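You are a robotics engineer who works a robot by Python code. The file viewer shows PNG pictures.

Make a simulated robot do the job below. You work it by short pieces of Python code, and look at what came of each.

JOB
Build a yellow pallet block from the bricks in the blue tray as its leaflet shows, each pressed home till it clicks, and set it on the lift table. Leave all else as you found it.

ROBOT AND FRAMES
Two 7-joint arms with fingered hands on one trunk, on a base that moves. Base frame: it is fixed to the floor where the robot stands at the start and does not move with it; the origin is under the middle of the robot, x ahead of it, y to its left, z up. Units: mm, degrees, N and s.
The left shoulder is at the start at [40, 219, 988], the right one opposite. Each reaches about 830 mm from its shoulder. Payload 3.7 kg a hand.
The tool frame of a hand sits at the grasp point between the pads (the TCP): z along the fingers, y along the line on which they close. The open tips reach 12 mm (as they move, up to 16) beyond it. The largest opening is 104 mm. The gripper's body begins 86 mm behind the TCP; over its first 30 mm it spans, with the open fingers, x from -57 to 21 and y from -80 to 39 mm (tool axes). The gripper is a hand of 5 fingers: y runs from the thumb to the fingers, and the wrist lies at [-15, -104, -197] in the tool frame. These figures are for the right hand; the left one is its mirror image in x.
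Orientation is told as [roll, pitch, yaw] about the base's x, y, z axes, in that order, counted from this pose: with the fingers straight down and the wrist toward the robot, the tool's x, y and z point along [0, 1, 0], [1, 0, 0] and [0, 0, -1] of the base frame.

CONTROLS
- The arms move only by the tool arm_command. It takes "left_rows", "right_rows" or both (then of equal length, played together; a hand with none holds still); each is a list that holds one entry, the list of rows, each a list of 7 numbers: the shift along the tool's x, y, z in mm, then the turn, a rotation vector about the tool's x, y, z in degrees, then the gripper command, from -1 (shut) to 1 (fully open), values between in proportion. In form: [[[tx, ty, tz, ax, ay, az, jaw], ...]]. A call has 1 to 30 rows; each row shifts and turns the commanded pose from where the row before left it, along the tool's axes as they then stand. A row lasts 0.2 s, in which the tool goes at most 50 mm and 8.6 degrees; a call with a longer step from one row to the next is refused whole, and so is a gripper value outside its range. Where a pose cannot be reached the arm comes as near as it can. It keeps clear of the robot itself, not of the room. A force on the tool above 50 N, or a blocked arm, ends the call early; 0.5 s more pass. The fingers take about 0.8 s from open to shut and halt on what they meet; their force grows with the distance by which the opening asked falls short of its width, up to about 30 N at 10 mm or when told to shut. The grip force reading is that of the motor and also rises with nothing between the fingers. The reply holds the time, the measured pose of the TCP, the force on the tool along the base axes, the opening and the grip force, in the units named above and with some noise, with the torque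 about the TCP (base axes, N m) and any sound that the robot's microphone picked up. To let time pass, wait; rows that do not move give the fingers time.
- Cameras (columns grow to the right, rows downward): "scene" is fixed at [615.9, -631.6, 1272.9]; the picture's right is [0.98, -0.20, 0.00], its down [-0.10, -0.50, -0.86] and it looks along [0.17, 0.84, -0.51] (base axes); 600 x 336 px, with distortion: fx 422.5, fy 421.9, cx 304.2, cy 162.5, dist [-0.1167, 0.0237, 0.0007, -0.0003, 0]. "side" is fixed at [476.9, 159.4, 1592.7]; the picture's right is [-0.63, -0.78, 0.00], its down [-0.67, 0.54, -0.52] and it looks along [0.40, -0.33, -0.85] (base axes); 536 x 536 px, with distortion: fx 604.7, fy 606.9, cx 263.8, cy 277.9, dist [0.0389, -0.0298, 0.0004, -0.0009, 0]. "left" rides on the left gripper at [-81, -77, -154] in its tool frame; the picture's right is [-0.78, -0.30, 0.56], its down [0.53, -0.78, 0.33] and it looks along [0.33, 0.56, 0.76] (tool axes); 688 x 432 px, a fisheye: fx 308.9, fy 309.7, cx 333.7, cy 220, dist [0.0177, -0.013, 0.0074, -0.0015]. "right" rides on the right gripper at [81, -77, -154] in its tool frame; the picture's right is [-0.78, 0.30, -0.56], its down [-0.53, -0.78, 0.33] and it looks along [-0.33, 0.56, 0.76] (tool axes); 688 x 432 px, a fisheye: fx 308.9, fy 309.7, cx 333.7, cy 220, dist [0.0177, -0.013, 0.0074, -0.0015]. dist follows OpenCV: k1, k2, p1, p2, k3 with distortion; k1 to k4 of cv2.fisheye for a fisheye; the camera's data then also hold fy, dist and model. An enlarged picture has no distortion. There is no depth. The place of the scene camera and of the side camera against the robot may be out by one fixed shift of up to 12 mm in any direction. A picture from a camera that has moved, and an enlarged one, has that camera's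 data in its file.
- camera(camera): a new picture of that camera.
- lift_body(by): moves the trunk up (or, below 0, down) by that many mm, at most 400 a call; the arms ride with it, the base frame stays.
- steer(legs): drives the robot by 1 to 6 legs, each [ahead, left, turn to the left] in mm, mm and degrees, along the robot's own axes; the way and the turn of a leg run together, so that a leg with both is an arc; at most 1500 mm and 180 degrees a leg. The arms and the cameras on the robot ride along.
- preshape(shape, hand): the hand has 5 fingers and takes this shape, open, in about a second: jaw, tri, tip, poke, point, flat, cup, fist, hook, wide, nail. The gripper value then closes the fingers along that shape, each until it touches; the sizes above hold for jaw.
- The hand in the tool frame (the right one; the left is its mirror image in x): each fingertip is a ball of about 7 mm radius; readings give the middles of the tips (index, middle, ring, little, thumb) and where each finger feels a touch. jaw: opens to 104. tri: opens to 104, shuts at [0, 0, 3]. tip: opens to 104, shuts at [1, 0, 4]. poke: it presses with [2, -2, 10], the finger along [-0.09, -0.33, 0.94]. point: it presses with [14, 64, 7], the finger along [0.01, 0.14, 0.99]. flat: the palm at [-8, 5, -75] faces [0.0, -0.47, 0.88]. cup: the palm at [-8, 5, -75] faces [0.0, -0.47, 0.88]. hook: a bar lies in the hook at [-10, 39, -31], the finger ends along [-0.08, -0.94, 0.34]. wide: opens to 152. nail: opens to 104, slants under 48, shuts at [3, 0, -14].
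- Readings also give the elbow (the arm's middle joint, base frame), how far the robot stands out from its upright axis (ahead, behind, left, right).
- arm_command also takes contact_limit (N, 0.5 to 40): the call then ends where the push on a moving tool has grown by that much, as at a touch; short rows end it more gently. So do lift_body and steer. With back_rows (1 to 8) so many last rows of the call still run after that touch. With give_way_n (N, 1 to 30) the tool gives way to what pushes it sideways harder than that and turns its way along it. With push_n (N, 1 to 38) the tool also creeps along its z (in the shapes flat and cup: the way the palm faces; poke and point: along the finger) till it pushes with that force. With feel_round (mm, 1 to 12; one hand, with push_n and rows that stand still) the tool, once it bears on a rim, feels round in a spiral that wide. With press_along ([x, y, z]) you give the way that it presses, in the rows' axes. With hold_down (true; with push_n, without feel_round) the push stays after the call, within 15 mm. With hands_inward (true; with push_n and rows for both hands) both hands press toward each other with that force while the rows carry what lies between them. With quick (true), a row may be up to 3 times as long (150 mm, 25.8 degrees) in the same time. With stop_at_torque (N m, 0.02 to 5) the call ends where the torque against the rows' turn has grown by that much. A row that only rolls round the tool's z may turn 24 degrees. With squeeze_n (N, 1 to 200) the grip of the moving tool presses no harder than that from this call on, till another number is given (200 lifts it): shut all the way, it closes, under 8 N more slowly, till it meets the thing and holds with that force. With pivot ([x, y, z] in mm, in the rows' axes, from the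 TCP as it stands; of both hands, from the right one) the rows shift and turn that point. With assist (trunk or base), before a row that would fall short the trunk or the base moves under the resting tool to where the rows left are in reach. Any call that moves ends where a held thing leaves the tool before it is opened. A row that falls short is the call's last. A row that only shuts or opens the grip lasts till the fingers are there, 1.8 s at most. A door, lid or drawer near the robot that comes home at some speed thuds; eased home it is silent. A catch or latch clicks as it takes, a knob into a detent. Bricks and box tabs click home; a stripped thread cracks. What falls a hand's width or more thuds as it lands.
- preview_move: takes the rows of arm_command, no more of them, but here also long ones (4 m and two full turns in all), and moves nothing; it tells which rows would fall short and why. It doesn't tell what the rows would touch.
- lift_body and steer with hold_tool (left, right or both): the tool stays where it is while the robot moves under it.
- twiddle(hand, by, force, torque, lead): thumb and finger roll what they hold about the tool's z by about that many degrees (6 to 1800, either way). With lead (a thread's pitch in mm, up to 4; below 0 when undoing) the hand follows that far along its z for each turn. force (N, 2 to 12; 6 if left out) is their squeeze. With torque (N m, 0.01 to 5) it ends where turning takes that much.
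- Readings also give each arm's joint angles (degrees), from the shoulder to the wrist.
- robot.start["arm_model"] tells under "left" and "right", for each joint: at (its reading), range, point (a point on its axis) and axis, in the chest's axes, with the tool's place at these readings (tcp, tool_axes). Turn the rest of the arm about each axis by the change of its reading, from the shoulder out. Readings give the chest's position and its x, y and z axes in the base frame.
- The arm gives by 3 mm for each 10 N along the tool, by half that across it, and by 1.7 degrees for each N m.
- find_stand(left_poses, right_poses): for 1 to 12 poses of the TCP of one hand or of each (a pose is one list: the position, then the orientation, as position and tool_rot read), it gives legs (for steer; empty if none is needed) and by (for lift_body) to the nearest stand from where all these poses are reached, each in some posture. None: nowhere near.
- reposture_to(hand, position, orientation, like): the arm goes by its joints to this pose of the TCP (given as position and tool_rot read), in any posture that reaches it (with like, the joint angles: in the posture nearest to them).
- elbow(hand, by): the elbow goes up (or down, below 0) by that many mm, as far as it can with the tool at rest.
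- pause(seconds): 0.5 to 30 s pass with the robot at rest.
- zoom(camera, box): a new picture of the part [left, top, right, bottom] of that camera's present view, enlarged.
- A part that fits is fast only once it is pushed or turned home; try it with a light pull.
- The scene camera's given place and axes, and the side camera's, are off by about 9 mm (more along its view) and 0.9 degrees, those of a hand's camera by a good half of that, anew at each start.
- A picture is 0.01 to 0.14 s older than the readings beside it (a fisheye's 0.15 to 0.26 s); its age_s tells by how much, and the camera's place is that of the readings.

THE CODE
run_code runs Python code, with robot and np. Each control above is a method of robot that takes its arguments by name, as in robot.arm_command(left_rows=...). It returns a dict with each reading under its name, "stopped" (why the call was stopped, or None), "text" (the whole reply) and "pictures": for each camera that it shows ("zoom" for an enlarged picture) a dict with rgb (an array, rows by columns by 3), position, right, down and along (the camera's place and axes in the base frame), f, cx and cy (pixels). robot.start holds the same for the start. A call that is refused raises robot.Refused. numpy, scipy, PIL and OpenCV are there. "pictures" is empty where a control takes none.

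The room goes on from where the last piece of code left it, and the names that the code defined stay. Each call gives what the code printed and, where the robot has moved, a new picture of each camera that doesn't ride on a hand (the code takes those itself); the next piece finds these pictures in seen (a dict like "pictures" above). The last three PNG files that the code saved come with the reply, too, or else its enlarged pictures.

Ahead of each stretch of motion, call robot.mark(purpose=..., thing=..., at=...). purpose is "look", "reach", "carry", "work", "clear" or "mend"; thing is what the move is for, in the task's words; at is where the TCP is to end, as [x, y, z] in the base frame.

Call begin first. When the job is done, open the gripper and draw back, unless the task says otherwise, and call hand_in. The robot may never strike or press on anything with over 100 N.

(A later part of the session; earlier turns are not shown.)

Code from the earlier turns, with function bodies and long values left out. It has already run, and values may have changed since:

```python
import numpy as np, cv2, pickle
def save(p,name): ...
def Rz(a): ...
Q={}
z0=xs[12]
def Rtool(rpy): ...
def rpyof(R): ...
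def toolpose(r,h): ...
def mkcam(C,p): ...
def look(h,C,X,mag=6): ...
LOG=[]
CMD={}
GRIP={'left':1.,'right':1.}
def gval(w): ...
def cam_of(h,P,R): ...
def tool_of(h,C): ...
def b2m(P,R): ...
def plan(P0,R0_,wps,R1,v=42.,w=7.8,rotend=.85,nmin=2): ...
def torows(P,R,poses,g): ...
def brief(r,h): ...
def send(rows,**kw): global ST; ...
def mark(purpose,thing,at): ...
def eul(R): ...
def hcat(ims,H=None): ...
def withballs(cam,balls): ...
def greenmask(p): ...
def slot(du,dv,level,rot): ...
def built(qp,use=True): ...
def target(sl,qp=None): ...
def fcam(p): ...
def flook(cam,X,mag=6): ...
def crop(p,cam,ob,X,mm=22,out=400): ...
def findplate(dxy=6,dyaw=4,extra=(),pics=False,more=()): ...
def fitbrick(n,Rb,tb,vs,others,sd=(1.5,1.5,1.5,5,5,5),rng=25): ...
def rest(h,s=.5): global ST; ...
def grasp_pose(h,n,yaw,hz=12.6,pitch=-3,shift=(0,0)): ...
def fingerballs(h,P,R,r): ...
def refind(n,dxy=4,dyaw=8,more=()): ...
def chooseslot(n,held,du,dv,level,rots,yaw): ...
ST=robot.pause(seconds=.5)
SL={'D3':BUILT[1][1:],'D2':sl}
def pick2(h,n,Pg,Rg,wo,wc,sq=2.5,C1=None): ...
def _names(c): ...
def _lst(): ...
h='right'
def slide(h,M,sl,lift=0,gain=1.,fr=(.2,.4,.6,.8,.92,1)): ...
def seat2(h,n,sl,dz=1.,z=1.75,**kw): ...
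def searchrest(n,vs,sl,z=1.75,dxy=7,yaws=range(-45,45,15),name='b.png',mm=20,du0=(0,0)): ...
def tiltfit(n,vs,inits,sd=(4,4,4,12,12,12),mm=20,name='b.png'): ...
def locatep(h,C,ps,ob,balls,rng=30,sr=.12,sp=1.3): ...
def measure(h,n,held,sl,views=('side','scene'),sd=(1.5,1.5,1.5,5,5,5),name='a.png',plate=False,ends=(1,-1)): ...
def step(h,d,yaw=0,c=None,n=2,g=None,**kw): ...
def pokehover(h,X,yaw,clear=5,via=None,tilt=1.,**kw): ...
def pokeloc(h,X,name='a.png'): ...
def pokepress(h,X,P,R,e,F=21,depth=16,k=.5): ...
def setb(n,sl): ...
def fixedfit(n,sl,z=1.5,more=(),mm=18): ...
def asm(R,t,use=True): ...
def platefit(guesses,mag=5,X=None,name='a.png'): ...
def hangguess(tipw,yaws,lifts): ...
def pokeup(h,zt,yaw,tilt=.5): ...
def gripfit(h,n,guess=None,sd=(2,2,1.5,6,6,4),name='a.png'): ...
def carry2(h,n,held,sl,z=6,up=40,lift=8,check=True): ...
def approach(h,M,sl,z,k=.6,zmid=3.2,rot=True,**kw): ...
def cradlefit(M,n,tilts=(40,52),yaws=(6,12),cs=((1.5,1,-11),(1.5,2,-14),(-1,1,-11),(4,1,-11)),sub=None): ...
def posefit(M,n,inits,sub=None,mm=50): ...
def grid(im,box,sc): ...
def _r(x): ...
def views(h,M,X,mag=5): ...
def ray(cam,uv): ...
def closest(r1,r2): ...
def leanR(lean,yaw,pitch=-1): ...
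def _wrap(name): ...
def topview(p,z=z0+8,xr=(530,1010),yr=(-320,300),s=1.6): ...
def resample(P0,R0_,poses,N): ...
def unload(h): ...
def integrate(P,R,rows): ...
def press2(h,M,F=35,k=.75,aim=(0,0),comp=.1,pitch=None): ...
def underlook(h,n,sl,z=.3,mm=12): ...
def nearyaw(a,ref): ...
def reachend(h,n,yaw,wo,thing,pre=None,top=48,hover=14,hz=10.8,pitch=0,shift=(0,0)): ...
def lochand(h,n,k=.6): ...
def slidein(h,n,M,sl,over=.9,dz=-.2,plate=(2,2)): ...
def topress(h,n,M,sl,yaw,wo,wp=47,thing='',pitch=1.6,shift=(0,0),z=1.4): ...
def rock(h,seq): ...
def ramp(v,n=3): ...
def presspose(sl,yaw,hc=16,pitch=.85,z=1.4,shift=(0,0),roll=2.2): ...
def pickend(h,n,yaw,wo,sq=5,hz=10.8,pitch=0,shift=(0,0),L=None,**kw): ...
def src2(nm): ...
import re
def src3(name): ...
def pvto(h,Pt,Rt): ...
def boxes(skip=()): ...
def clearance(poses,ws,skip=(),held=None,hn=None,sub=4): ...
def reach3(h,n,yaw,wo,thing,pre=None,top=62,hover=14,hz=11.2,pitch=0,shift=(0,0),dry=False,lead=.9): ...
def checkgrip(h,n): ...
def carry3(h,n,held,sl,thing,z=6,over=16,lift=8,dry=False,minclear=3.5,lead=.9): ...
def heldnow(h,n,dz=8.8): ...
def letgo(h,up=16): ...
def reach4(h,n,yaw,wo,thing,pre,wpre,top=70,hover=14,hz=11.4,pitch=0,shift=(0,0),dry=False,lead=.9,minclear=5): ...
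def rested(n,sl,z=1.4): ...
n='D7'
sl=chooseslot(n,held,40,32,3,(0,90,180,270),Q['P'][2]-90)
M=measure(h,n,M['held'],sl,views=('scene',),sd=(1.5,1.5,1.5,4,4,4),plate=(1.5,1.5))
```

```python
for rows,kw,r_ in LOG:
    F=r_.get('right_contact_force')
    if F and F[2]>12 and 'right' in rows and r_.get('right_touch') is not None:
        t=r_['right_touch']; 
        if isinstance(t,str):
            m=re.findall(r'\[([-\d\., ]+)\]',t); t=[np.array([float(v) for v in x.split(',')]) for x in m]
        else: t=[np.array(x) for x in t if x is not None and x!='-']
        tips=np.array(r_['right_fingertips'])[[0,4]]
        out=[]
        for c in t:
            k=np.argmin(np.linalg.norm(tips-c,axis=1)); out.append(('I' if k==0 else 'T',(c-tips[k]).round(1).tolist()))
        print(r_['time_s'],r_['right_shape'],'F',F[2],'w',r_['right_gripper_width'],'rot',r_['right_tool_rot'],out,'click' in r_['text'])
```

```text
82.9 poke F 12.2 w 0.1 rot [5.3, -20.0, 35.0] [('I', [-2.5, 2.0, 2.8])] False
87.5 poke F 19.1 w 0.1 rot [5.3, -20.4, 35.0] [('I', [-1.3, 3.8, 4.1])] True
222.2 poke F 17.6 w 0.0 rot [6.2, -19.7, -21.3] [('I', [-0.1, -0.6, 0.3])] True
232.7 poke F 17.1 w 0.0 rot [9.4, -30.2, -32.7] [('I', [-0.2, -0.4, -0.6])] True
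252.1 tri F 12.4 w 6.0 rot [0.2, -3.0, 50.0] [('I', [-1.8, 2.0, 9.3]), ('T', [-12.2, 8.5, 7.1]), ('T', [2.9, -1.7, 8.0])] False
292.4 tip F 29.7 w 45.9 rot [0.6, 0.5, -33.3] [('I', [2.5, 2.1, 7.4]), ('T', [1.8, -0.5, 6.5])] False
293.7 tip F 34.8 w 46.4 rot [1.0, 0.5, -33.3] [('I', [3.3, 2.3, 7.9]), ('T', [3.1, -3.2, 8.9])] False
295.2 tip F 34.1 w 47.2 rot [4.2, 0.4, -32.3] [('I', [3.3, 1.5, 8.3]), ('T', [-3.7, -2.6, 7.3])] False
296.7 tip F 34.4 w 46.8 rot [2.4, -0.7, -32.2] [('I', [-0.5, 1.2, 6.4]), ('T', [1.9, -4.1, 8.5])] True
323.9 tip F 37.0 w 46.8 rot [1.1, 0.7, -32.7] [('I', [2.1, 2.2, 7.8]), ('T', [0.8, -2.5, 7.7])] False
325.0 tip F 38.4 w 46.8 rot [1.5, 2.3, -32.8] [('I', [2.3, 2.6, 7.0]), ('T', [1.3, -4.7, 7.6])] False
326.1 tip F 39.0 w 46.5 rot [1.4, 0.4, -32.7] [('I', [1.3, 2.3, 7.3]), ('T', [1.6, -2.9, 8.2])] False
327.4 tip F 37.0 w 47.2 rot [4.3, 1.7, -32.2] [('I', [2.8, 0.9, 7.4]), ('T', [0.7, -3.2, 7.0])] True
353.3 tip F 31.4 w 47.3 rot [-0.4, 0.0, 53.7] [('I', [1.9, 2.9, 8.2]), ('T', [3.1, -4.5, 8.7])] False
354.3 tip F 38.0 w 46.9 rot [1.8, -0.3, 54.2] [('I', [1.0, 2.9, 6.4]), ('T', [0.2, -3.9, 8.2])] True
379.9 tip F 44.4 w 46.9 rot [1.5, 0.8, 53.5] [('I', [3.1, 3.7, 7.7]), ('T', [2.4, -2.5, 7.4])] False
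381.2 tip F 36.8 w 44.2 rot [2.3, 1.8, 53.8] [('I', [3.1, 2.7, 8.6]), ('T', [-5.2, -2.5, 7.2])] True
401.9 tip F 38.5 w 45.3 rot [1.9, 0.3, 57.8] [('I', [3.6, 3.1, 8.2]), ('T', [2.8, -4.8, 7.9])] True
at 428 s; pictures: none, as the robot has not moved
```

```python
rested('D7',sl)
def pairhover(h,du,M,thing,wp=44.5,pitch=1.8,roll=0,hc=16):
    P,R=CMD[h]; e=M['P']-P; Rp=Rz(Q['P'][2]); Rt=Rz(Q['P'][2]-90)@Rtool([roll,pitch,0])
    c=target(slot(du,0,3,0))[1]+[0,0,1.2+9.6]
    Pt=c+[0,0,hc-7.8]-Rt@[2.4,-.8,11.3]-.6*e*[1,1,0]; mark('work',thing,Pt-[0,0,8])
    poses=[(P,R),(P+[0,0,1.5],R),(P+[0,0,8],R),(np.r_[P[:2],Pt[2]],R)]; poses+=plan(poses[-1][0],R,[(poses[-1][0]+Pt)/2+[0,0,4],Pt],Rt,v=14,w=8,nmin=3)
    ws=[24]*4+list(np.linspace(24,wp,len(poses)-3)[1:]); ws[-2]=wp
    print(clearance(poses[3:],ws[3:]))
    r=send({h:torows(P,R,poses,[gval(w) for w in ws])},squeeze_n=200); CMD[h]=poses[-1]; rest(h,.8)
def pairlook(h,names,under=False,z=1.2):
    """locate the tool against the block and fit each of the named small bricks"""
    Pc,Rc_=(b2m(*toolpose(ST,h)) if under else CMD[h]); C=cam_of(h,Pc,Rc_); b=fingerballs(h,Pc,Rc_,ST)
    cs=[target(SL[m])[1]+[0,0,6] for m in names]
    ph=[look(h,C,c) for c in cs]; pw=look(h,C,np.r_[Q['P'][:2]*.5+np.mean(cs,0)[:2]*.5,z0+25],3.6); pf=[flook('scene',np.mean(cs,0)),flook('side',np.mean(cs,0))]
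    for p in ph+[pw]+pf: greenmask(p)
    ob=[(m,R,t,(f and m not in names)) for m,R,t,f in built(Q['P'])]
    C1,info=locatep(h,C,[pw]+ph,ob,b,rng=int(3.3*pw['f']/200)); P,R=tool_of(h,C1); b=fingerballs(h,P,R,ST); Rp=Rz(Q['P'][2])
    print('tool',P,rpyof(R),'err',P-CMD[h][0],'inl',round(info['inl'],2),len(info['f']))
    ims=[]; out=dict(P=P,R=R,C=C1)
    for m,p in zip(names,ph):
        Rd,td=target(SL[m]); vs=[(p,lambda x,p=p:withballs(mkcam(C1,p),b)),(pf[0],lambda x,p=pf[0]:withballs(fcam(p),b))]
        oth=[o for o in built(Q['P'],False) if o[0]!=m]
        Rb,tb,x,info=fitbrick(m,Rd,td+[0,0,z],vs,oth,(.7,.7,1,3,3,3)); out[m]=(Rb,tb)
        k=np.argmin([np.linalg.norm(P+R@np.array(ST[h+'_fingertips'][i])-td) for i in (0,4)]); tip=P+R@np.array(ST[h+'_fingertips'][(0,4)[k]])
        print(m,'off',(tb-td)@Rp,'rot',eul(Rp.T@Rb@SL[m][0].T),'inl',round(info['inl'],2),[q[2:] for q in info['n']],'tip',(tip-td)@Rp)
        ims+=[crop(q,cf(0),[(m,Rb,tb,True)]+[(a,b_,c,True) for a,b_,c,_ in oth],td+[0,0,6],20) for q,cf in vs]
        out[m+'v']=vs
    save(hcat(ims),'a.png'); return out
pairhover(h,40,M,'the two far dark 2x2 corner bricks')
findplate(2,2); N=pairlook(h,['D4','D7'])
```

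```text
[(10.0, 'D7'), (8.2, 'D7'), (8.0, 'D7'), (5.9, 'D4'), (5.2, 'D4')]
right t 431.1 stop None pos [835.42  21.   817.9 ] rot [0.0, 1.9, -33.7] F [0.2, 0.7, -1.0] w 39.7 gf 0.1 tips [-0.1, 29.1, 4.7] [0.2, -29.5, 3.7] elb [645.5, -218.9, 1037.6]
    ["right joints allow a turn about the tool's z of: [60.0, -160.0]"]
plate [811.29  -9.88  56.88] moved [-0.21 -0.3   0.47] inl 0.82 4426
tool [834.34  22.34 817.1 ] [ -0.14   1.79 -33.63] err [ 1.61  1.19 -1.5 ] inl 0.81 3427
D4 off [0.28 0.32 1.26] rot [ 2.21 -0.24  0.3 ] inl 0.68 [(113, 115), (106, 109)] tip [-0.79  1.37 23.16]
D7 off [0.2  0.04 1.11] rot [ 0.15 -1.55  0.19] inl 0.82 [(109, 118), (118, 124)] tip [ 0.04 -4.1  25.99]
at 432 s; pictures: scene, side, a.png
```

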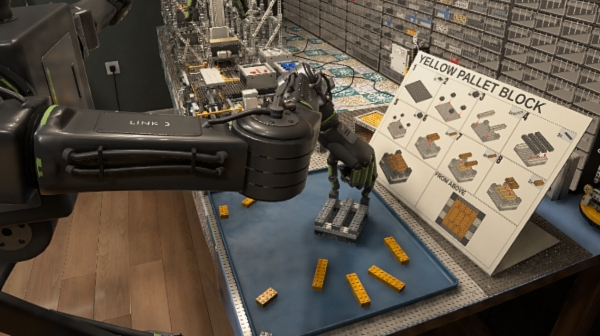

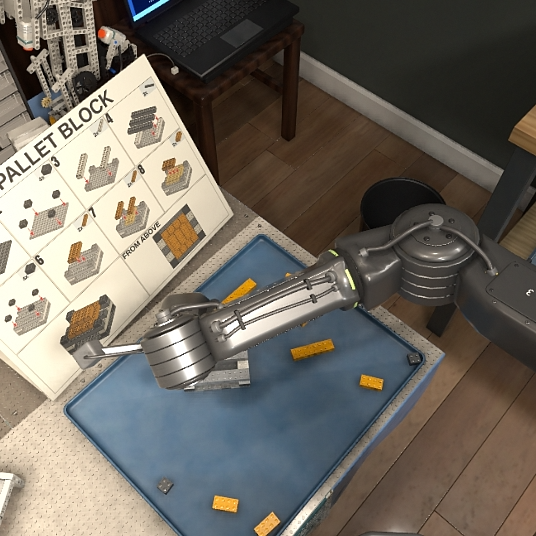

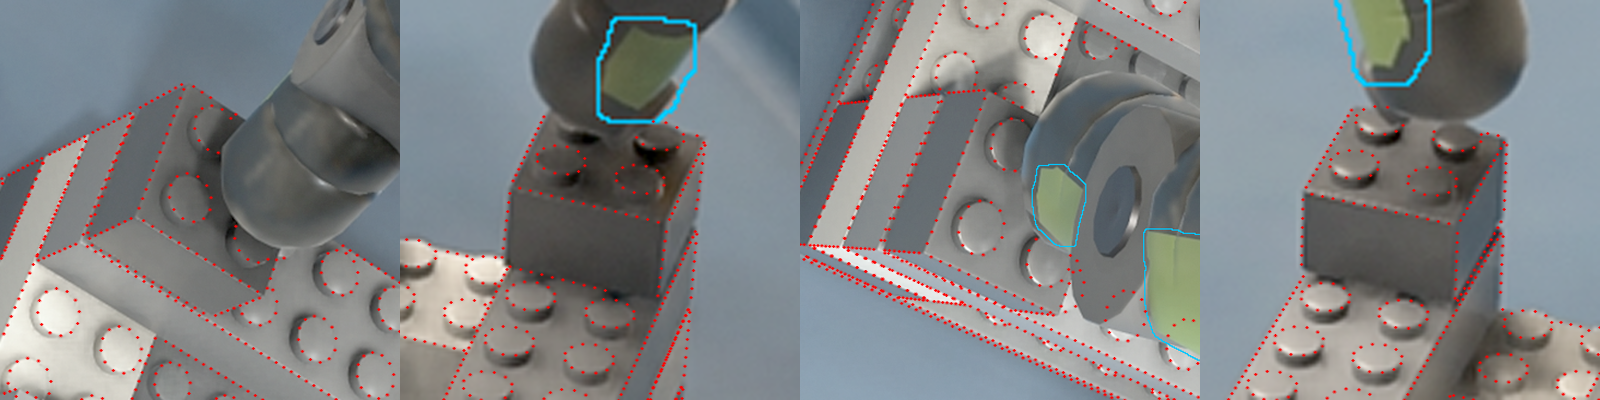

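```python
Mp=dict(P=N['P'],R=N['R'],Rb=np.eye(3),tb=target(slot(40,0,3,0))[1]+[0,0,1.2])
ok=press2(h,Mp,40,k=.7,aim=(-2.0,-.3)); print(ok)
findplate(1.5,1.5); N=pairlook(h,['D4','D7'],under=True,z=.5)
```

```text
>>> arm_command heard: click, click
right t 434.0 stop None pos [833.73  18.89 809.7 ] rot [1.3, -0.1, -33.8] F [2.0, 0.9, 39.6] w 46.3 gf 0.0 tips [-0.1, 28.9, 4.2] [0.2, -29.5, 3.7] elb [642.7, -223.0, 1032.8]
    ['right_touch: [[3.0, 32.0, 11.6], -, -, -, [3.5, -32.9, 11.0]]', "right joints allow a turn about the tool's z of: [60.0, -160.0]", 'heard: click, click']
F uvz [ 1.85 -1.18 39.6 ] T [-0.56 -0.17  0.03]
True
plate [811.24  -9.9   56.89] moved [-0.05 -0.02  0.01] inl 0.8 3684
tool [832.69  20.47 809.91] [  1.26   0.02 -33.71] err [ 4.82  1.57 23.5 ] inl 0.81 3200
D4 off [-0.14 -0.05 -0.06] rot [-0.01  1.31  0.02] inl 0.8 [(94, 95), (79, 84)] tip [-3.15  1.72 17.37]
D7 off [-0.22 -0.09 -0.08] rot [-0.58  1.12  0.28] inl 0.85 [(73, 84), (68, 73)] tip [-2.26 -3.88 17.89]
at 434 s; pictures: scene, side, a.png
```

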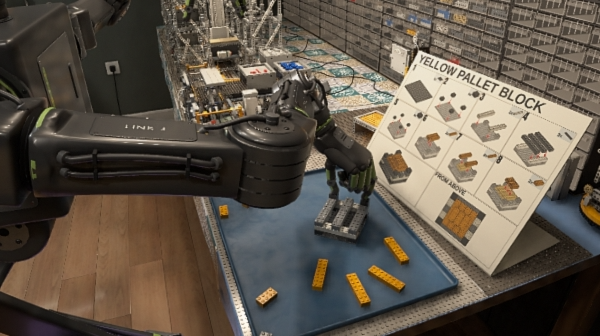

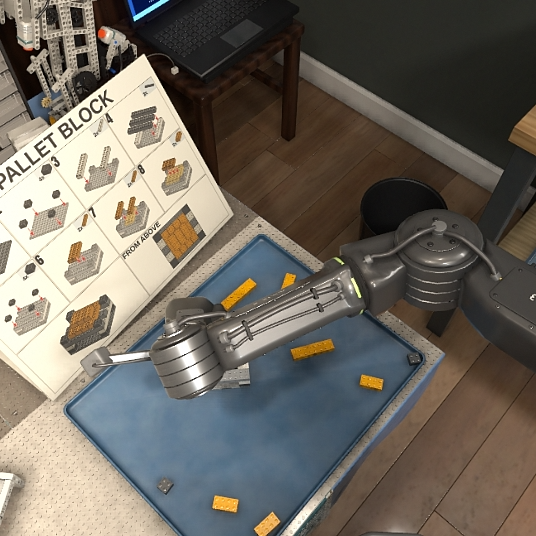

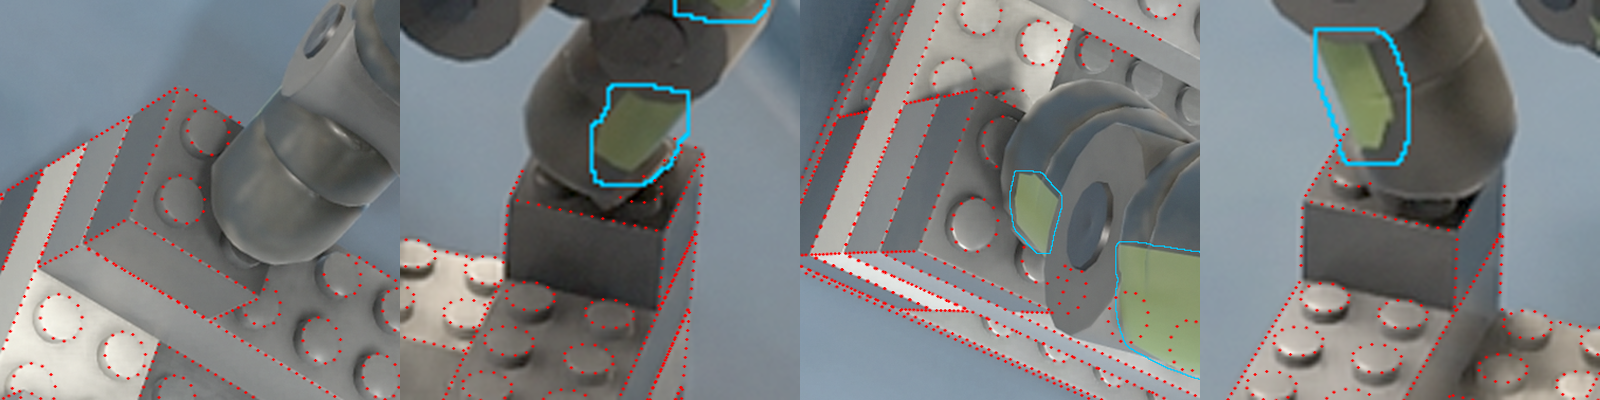

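```python
setb('D4',SL['D4']); setb('D7',SL['D7'])
def liftoff(h,thing,up=12):
    P,R=CMD[h]; poses=unload(h); mark('clear',thing,poses[-1][0])
    r=send({h:torows(P,R,poses,GRIP[h])}); CMD[h]=poses[-1]
liftoff(h,'the two far dark 2x2 corner bricks'); findplate(8,4,pics=True)
```

```text
right t 435.1 stop None pos [833.22  18.1  820.9 ] rot [-0.1, 1.7, -33.7] F [0.5, 0.7, -0.2] w 44.2 gf 0.1 tips [0.0, 29.1, 4.1] [-1.2, -30.6, 3.9] elb [645.1, -225.3, 1043.8]
    ["right joints allow a turn about the tool's z of: [60.0, -160.0]"]
plate [811.37  -9.91  56.8 ] moved [ 0.13 -0.01 -0.09] inl 0.84 4388
at 435 s; pictures: scene, side, b.png
```

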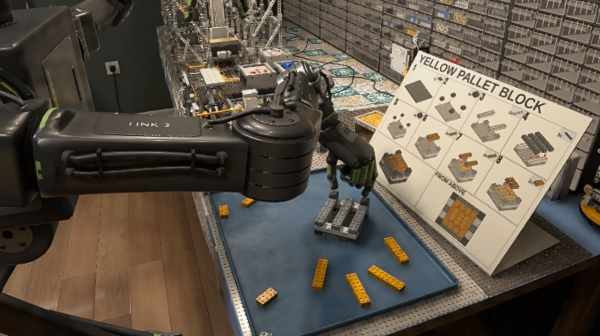

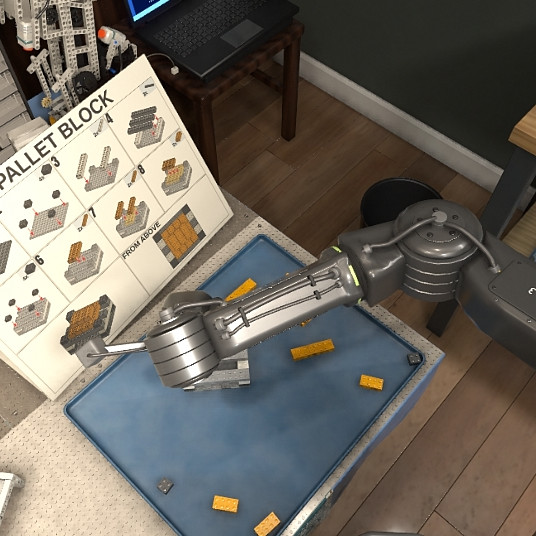

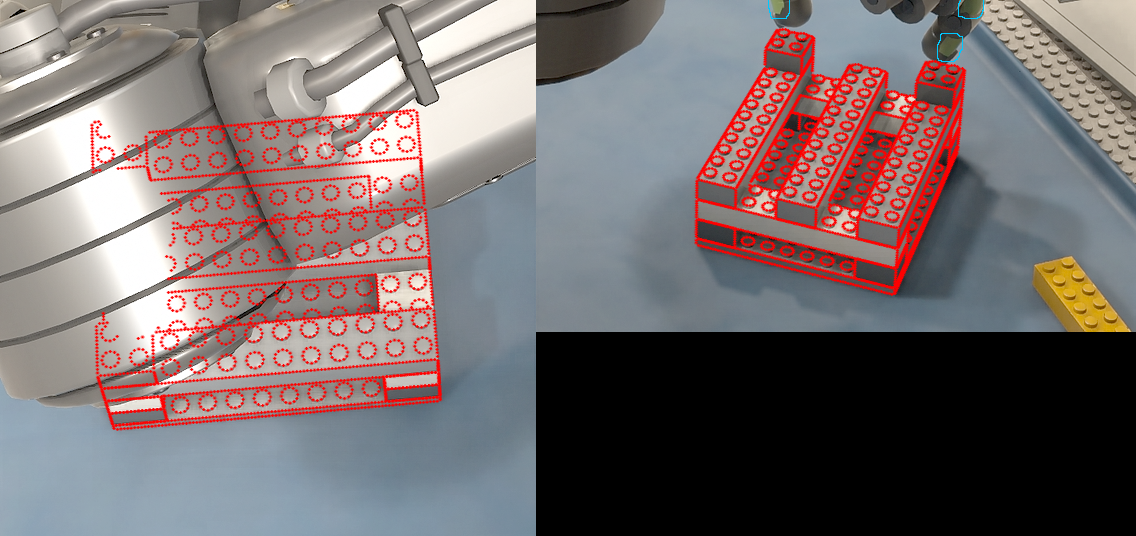

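```python
n='D8'; refind(n,2,4); yw=(Q[n][2]+45)%90-45; print(yw)
P,R=CMD[h]
reach4(h,n,yw,24,'dark 2x2 corner brick (third)',[(P+[0,0,5],R)],44.5)
refind(n,2,4); C1=lochand(h,n)
```

```text
D8 [ 711.3   146.47 -164.45] moved [-0.02 -0.02  0.14] 0.82 131
15.545651090501963
clear [(16.2, 'D4'), (23.5, 'D7'), (26.0, 'D7'), (30.6, 'D7'), (49.6, 'D7'), (69.3, 'Y4b'), (54.7, 'Y4b'), (46.8, 'Y4b'), (44.6, 'Y4b')]
right t 437.5 stop None pos [710.64 145.77 780.16] rot [0.1, 0.1, 15.5] F [-0.6, -0.9, 0.1] w 21.4 gf 0.0 tips [0.3, 19.4, 4.0] [0.4, -20.1, 4.0] elb [639.2, -191.2, 1027.5]
    ["right joints allow a turn about the tool's z of: [60.0, -150.0]"]
D8 [ 708.93  146.68 -177.11] moved [ -2.36   0.21 -12.66] 1.0 16
tool [708.77 146.03 780.41] [ 0.17  0.18 15.45] err [-2.53 -0.43 -1.32] inl 0.46 [] [ 10 -19] reading-vision [ 1.67 -0.06 -0.35]
tips in brick [array([-18.66,  -3.88,  20.02]), array([19.92,  4.61, 20.15])]
at 438 s; pictures: scene, side, a.png
```

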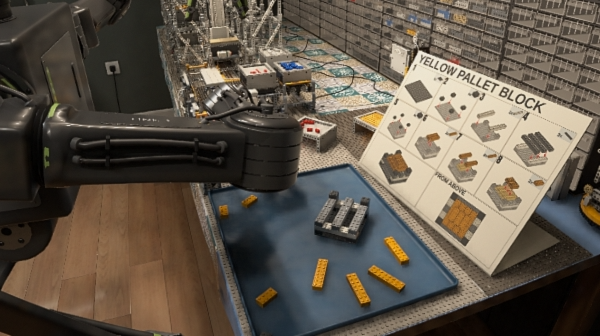

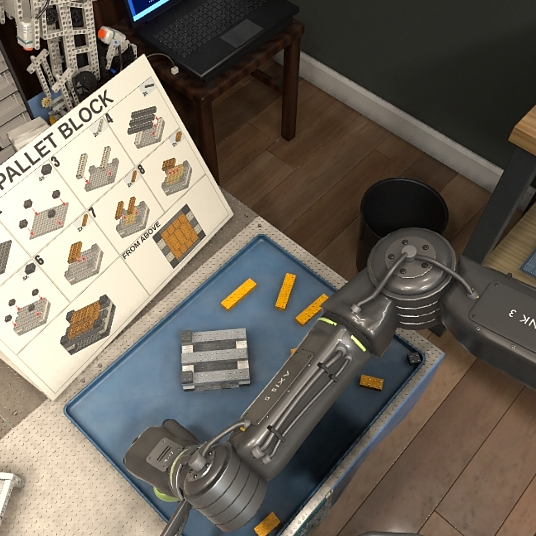

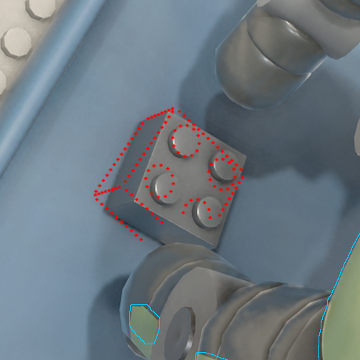

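```python
Q['D8']=np.array([711.3,146.47,-164.45]); CMD[h]=(CMD[h][0]-.6*np.array([-2.53,-.43,-1.32]),CMD[h][1]); print(CMD[h][0])
C1=lochand(h,n)
```

```text
[711.3  146.47 781.73]
tool [709.38 147.04 781.82] [ 0.19  0.16 15.38] err [-1.91  0.57  0.1 ] inl 0.71 [] [12 -9] reading-vision [ 1.05 -1.07 -1.76]
tips in brick [array([-17.7 ,  -1.32,  21.44]), array([21.8 , -1.54, 21.55])]
at 438 s; pictures: a.png
```

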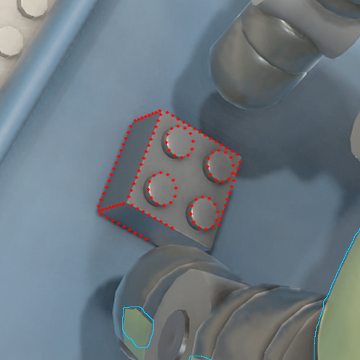

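```python
CMD[h]=(np.array([710.6,146.3,781.1]),CMD[h][1])
Pg,Rg=grasp_pose(h,n,15.5,hz=11.4,pitch=0)
r=pick2(h,n,Pg,Rg,24,8,sq=2.5); rest(h); brief(ST,h); checkgrip(h,n)
```

```text
right t 440.4 stop None pos [713.94 147.07 769.16] rot [0.2, 0.0, 15.4] F [2.0, 0.7, 4.2] w 11.5 gf 2.7 tips [0.0, 14.3, 3.9] [0.4, -13.8, 3.4] elb [637.6, -187.0, 1022.4]
    ['left_mean force: [-0.3, -0.05, 0.06]', 'right_mean force: [1.35, 0.75, 2.92]', 'right_touch: [[1.8, 13.2, 9.3], -, -, -, [-0.6, -7.1, 2.6]]', "right joints allow a turn about the tool's z of: [60.0, -60.0]"]
right t 440.9 stop None pos [713.84 147.07 769.26] rot [0.2, 0.0, 15.4] F [0.7, 1.0, 4.1] w 11.6 gf 2.8 tips [0.0, 14.3, 3.9] [0.4, -13.8, 3.4] elb [637.6, -187.0, 1022.4]
    ['left_mean force: [0.06, -0.27, 0.9]', 'right_mean force: [1.51, 0.43, 3.35]', 'right_touch: [[2.1, 13.1, 9.0], -, -, -, [0.4, -7.1, 3.3]]']
at 441 s; pictures: scene, side, a.png
```

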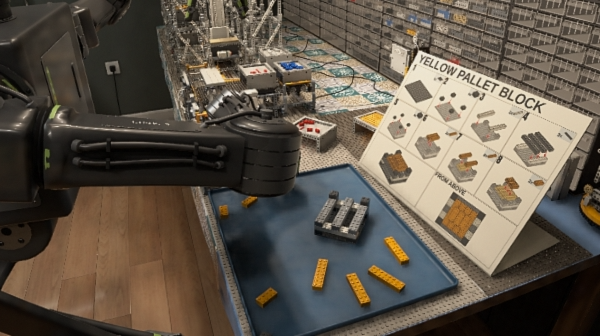

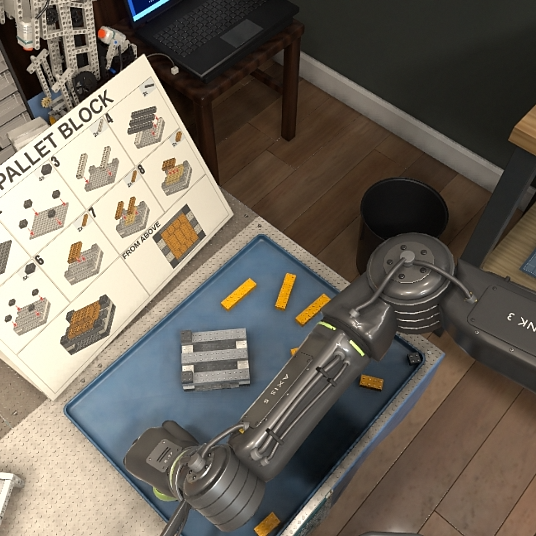

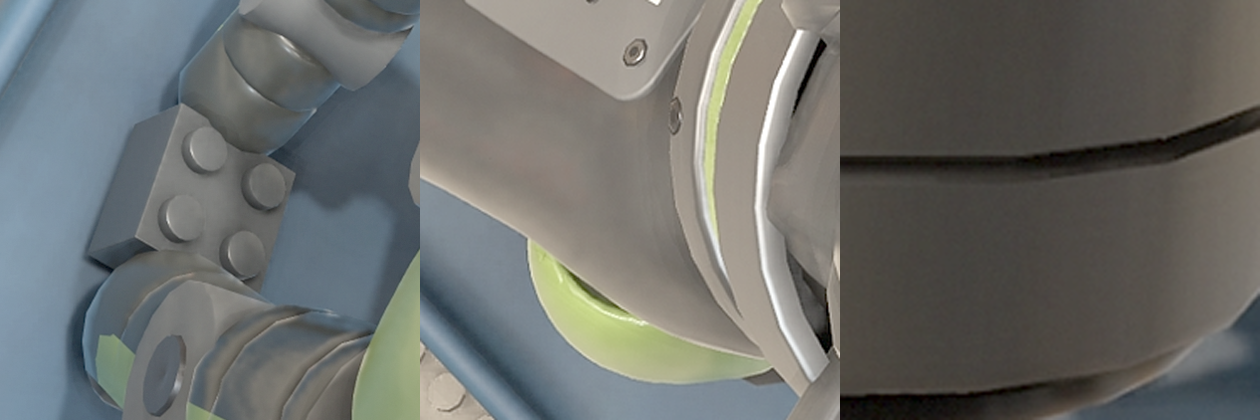

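```python
held=heldnow(h,n,dz=8.8)
sl=chooseslot(n,held,-40,32,3,(0,90,180,270),Q['P'][2]-90)
carry3(h,n,held,sl,'dark 2x2 corner brick (third)',z=6.5)
M=measure(h,n,held,sl,sd=(2,2,2,8,8,8),plate=(2,2))
```

```text
clear [(49.5, 'Y4b'), (53.1, 'Y4b'), (58.2, 'Y4b'), (55.9, 'D7'), (39.3, 'D7'), (24.5, 'G3'), (16.8, 'G3'), (10.9, 'G3'), (4.8, 'G3')]
right t 443.4 stop None pos [766.36 -26.66 808.89] rot [0.0, 0.1, -33.2] F [0.2, 0.3, -1.1] w 11.5 gf 3.0 tips [-0.4, 13.7, 3.9] [0.4, -13.8, 3.4] elb [639.9, -277.2, 1041.0]
    ['right_touch: [[0.0, 7.8, 4.6], -, -, -, [0.1, -7.8, 3.1]]', "right joints allow a turn about the tool's z of: [70.0, -260.0]"]
plate [811.39  -9.91  56.73] moved [ 0.02 -0.   -0.07] inl 0.83 4174
tool [766.44 -25.88 808.79] [  0.02   0.01 -33.21] err [4.09 0.03 1.51] read-vis [-0.07 -0.88  0.2 ] inl 0.79 2721 [0.08 0.08 0.06]
brick off (u,v,z) [ 2.02 -2.86  8.03] rot [ 2.45 -0.14  0.16] (plate axes) inl 0.77 [('right', 83, 97), ('scene', 83, 106)] sd [0.03 0.06 0.06 0.38 0.34 0.19] slip [-0.4   0.03  0.02  1.55  1.87  0.01]
   tips in brick [array([-13.63,   0.44,   9.12]), array([13.87, -0.41,  8.44])] F [-0.12, -0.19, 0.02]
at 444 s; pictures: scene, side, a.png
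```

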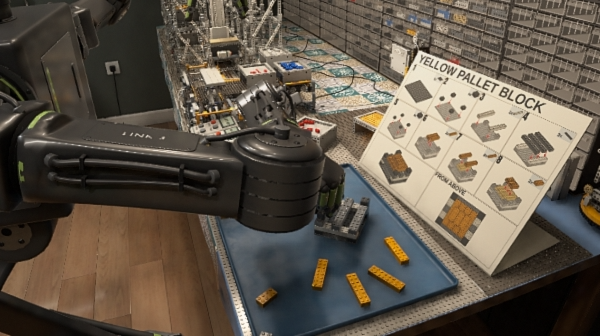

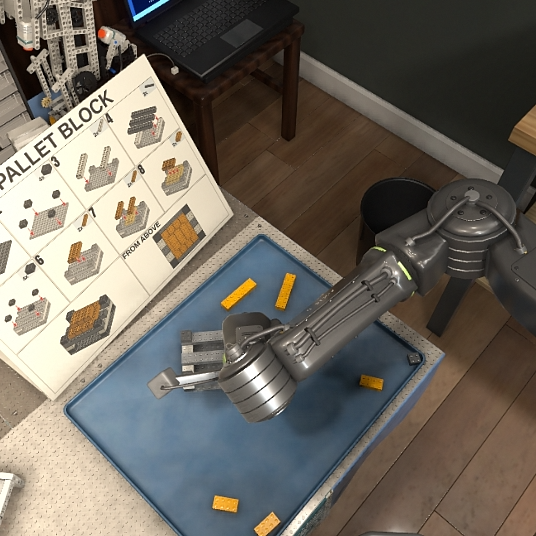

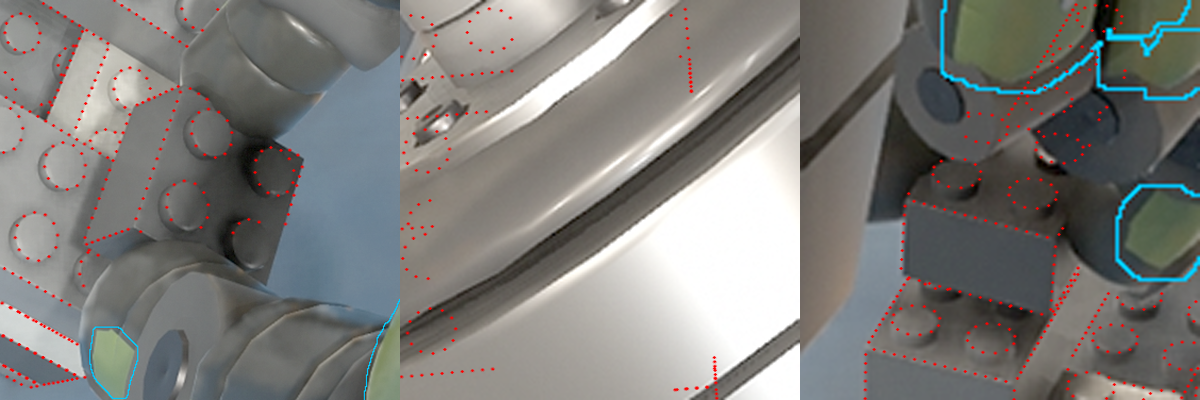

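```python
r=approach(h,M,sl,.5,k=.78)
M=measure(h,n,M['held'],sl,views=('scene',),sd=(1.5,1.5,1.5,4,4,4),plate=(1.5,1.5))
```

```text
right t 445.1 stop None pos [760.47 -25.57 800.68] rot [0.0, -2.7, -33.3] F [-0.2, -0.2, 2.6] w 11.2 gf 2.8 tips [0.9, 13.5, 4.4] [-1.1, -14.0, 3.0] elb [639.4, -272.6, 1036.0]
    ['right_touch: [[-0.1, 7.8, 3.8], -, -, -, [-1.0, -7.7, 2.7]]', "right joints allow a turn about the tool's z of: [60.0, -100.0]"]
plate [811.39  -9.9   56.73] moved [ 0.    0.01 -0.  ] inl 0.84 4204
tool [761.32 -25.76 801.64] [ -0.02  -2.6  -33.28] err [-1.18 -0.08  0.39] read-vis [-1.06  0.19 -1.06] inl 0.79 2430 [0.08 0.07 0.06]
brick off (u,v,z) [-1.34  0.7   1.59] rot [0.76 0.14 4.72] (plate axes) inl 0.72 [('right', 73, 98), ('scene', 87, 109)] sd [0.03 0.06 0.06 0.35 0.34 0.2 ] slip [-0.1  -0.67  0.7   0.27  0.91  4.62]
   tips in brick [array([-13.19,  -0.4 ,   8.12]), array([14.46, -1.38,  8.01])] F [0.18, -0.77, 2.64]
at 446 s; pictures: scene, side, a.png
```

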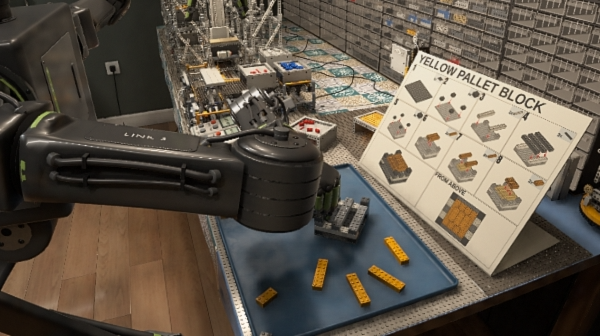

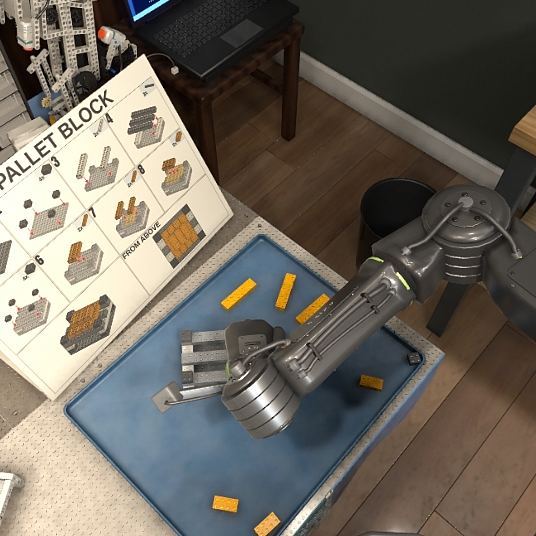

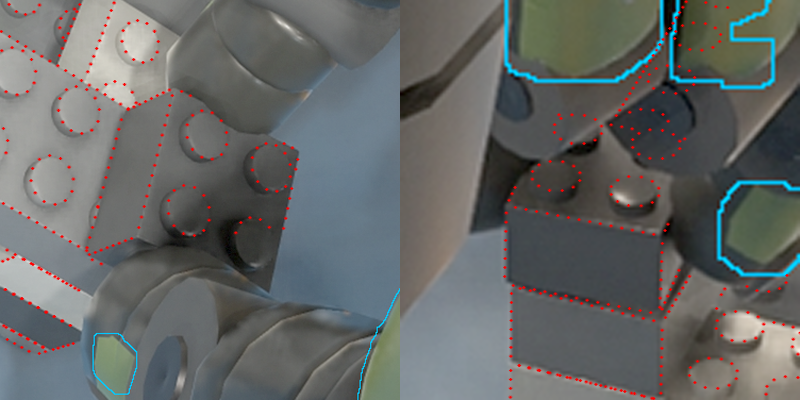

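```python
step(h,[1.8,-.95,.3],yaw=-4.3,c=M['tb'],n=3)
M=measure(h,n,M['held'],sl,views=('scene',),sd=(1.5,1.5,1.5,4,4,4),plate=(1.5,1.5))
```

```text
right t 446.4 stop None pos [763.07 -24.37 802.38] rot [-0.4, -2.6, -37.4] F [-0.5, 0.9, -0.1] w 11.4 gf 2.8 tips [0.9, 13.5, 4.4] [-0.4, -14.1, 2.9] elb [644.2, -259.7, 1044.0]
    ['right_touch: [[0.9, 7.3, 4.1], -, -, -, [0.6, -6.4, 2.7]]', "right joints allow a turn about the tool's z of: [60.0, -100.0]"]
plate [811.33  -9.84  56.66] moved [-0.06  0.06 -0.07] inl 0.83 4113
tool [762.49 -24.77 801.3 ] [ -0.27  -2.57 -37.43] err [-1.85  0.02 -0.26] read-vis [0.57 0.2  1.08] inl 0.79 2459 [0.08 0.07 0.06]
brick off (u,v,z) [-0.08  0.21  1.52] rot [ 0.8   4.4  -0.48] (plate axes) inl 0.76 [('right', 74, 88), ('scene', 78, 106)] sd [0.03 0.06 0.06 0.36 0.35 0.19] slip [ 0.13  0.23  0.26 -3.37  2.2  -1.11]
   tips in brick [array([-13.21,  -0.19,   7.88]), array([14.46, -0.62,  7.8 ])] F [-1.17, 0.22, 0.8]
at 447 s; pictures: scene, side, a.png
```

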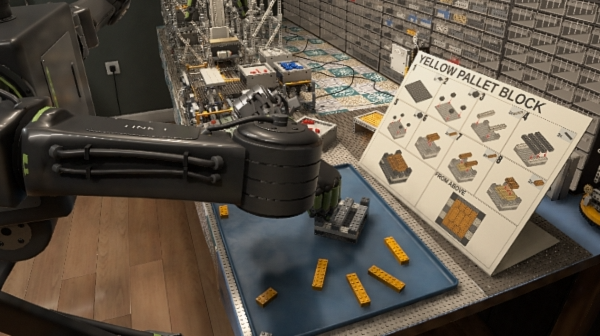

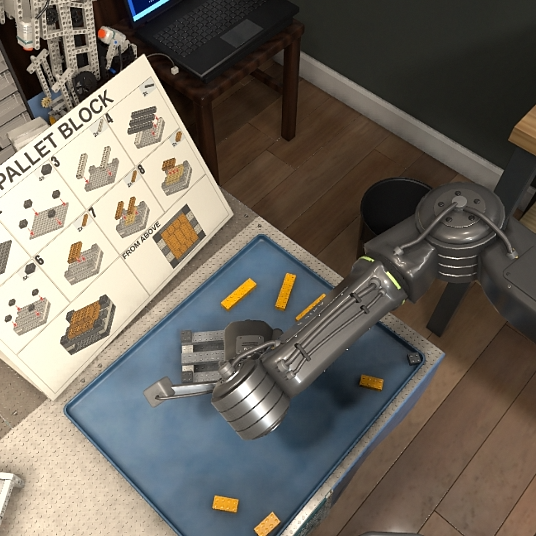

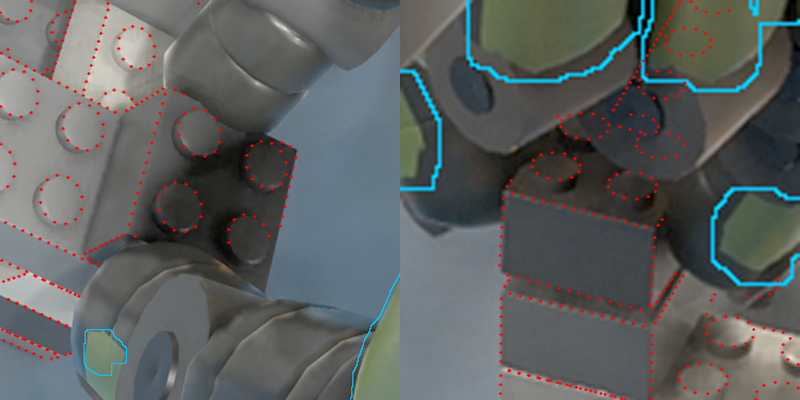

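```python
step(h,[-.6,-.2,-.9],n=2)
M=measure(h,n,M['held'],sl,views=('scene',),sd=(1.5,1.5,1.5,4,4,4),plate=(1.5,1.5))
```

```text
right t 447.5 stop None pos [763.07 -24.77 801.88] rot [-0.2, -2.7, -37.5] F [-1.1, -0.2, 1.8] w 11.6 gf 2.7 tips [0.9, 13.5, 4.4] [-0.4, -14.1, 2.9] elb [643.5, -260.6, 1044.1]
    ['right_touch: [[1.3, 7.6, 3.3], -, -, -, [-0.4, -7.8, 2.6]]', "right joints allow a turn about the tool's z of: [60.0, -100.0]"]
plate [811.42  -9.85  56.65] moved [ 0.09 -0.   -0.01] inl 0.83 4120
tool [762.48 -24.99 800.8 ] [ -0.26  -2.6  -37.46] err [-1.7   0.4   0.14] read-vis [-0.92 -0.28  0.49] inl 0.79 2493 [0.08 0.07 0.06]
brick off (u,v,z) [0.11 0.2  1.46] rot [ 0.67  1.2  -0.21] (plate axes) inl 0.7 [('right', 87, 99), ('scene', 82, 108)] sd [0.03 0.06 0.06 0.32 0.37 0.19] slip [ 0.04  0.17  0.46  2.61 -1.86  0.29]
   tips in brick [array([-13.28,  -0.13,   7.38]), array([14.39, -0.71,  7.32])] F [-0.4, -0.59, 2.05]
at 448 s; pictures: scene, side, a.png
```

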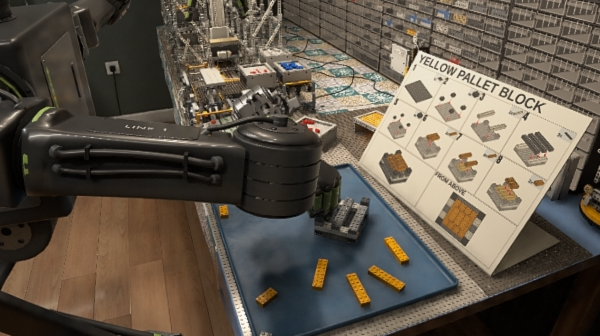

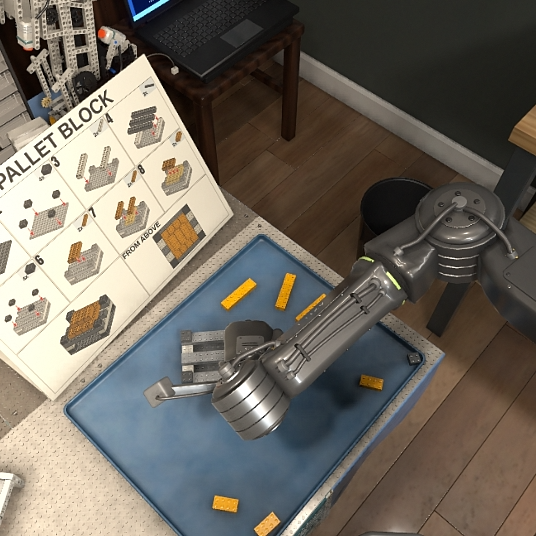

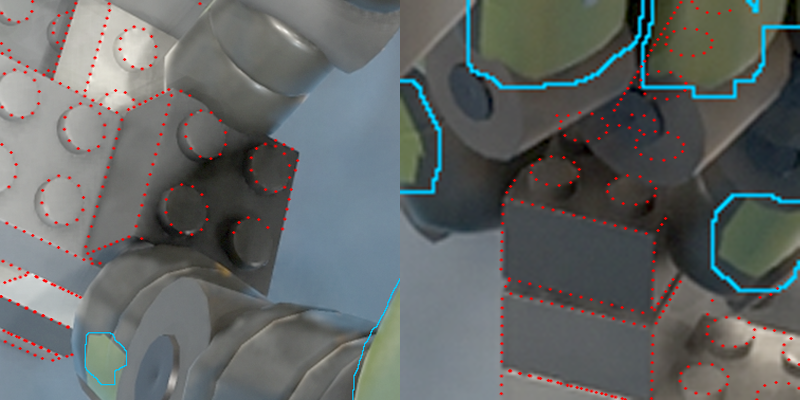

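```python
rested('D8',sl); n='D5'; refind(n,2,4); yw=(Q[n][2]+45+30)%90-45-30; print(yw)
Rg=Rz(yw)@Rtool([0,6,0]); nail=np.array([1.5,22.,11.6]); Xt=np.r_[Q[n][:2],z0+9.6]-Rz(yw+90)@[1.,0,0]
Pg=Xt-Rg@nail; print(Pg)
def travel(h,pre,wpre,Pend,Rend,wo,top=70,lead=.9,skip=(),minclear=5,dry=False,**kw):
    P,R=CMD[h]; poses=list(pre); Ps,Rs=poses[-1]; k0=len(poses); zt=max(z0+top,Ps[2]+8)
    poses+=plan(Ps,Rs,[np.r_[Ps[:2],zt+8],np.r_[Pend[:2]*lead+Ps[:2]*(1-lead),zt+12],np.r_[Pend[:2],zt-5],Pend],Rend)
    ws=[wpre]*(k0+1)+[wo]*(len(poses)-k0-1)
    cl=clearance(poses[k0-1:],ws[k0-1:],skip=skip); print('clear',cl)
    rows=torows(P,R,poses,[gval(w) for w in ws])
    pv=robot.preview_move(**{h+'_rows':[rows]})['text']; assert pv.startswith('every'),pv
    if dry: return
    assert min(c for c,_ in cl)>=minclear
    r=send({h:rows},squeeze_n=200); CMD[h]=poses[-1]; rest(h,.6)
mark('reach','dark 2x2 corner brick (fourth)',Pg)
travel(h,letgo(h),24,Pg+[0,0,9],Rg,24,skip=(n,))
findplate(3,2,pics=True); C1=lochand(h,n)
```

```text
D5 [ 632.3  -245.49 -118.92] moved [-0.05 -0.03  0.05] 0.8 176
-28.9248310218223
[ 613.   -237.69  779.77]
clear [(8.4, 'D8'), (17.6, 'D8'), (48.9, 'D8'), (52.2, 'Y8d'), (50.5, 'Y4a'), (47.0, 'Y4a'), (46.6, 'Y4a'), (53.5, 'Y4a'), (54.0, 'Y4a')]
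Traceback (most recent call last):
  File "code265", line 15, in <module>
    travel(h,letgo(h),24,Pg+[0,0,9],Rg,24,skip=(n,))
    ~~~~~~^^^^^^^^^^^^^^^^^^^^^^^^^^^^^^^^^^^^^^^^^^
  File "code265", line 10, in travel
    pv=robot.preview_move(**{h+'_rows':[rows]})['text']; assert pv.startswith('every'),pv
                                                                ~~~~~~~~~~~~~^^^^^^^^^
AssertionError: right hand would fall short: row 11, 12 (row 11: joint 4 at its end (1 is at the shoulder); short by 23.0 mm and 1.0 degrees; the last pose is in reach with the trunk moved by 50.0 mm; with assist the robot looks for a place from which the rows are in reach)
right fingertips at the last pose, as now bent (base frame): [[612.0, -247.0, 780.0], [599.0, -250.0, 837.0], [589.0, -263.0, 845.0], [583.0, -274.0, 851.0], [588.0, -235.0, 784.0]]
at 448 s; pictures: scene, side, 1608_zoom.png, 1609_zoom.png
```

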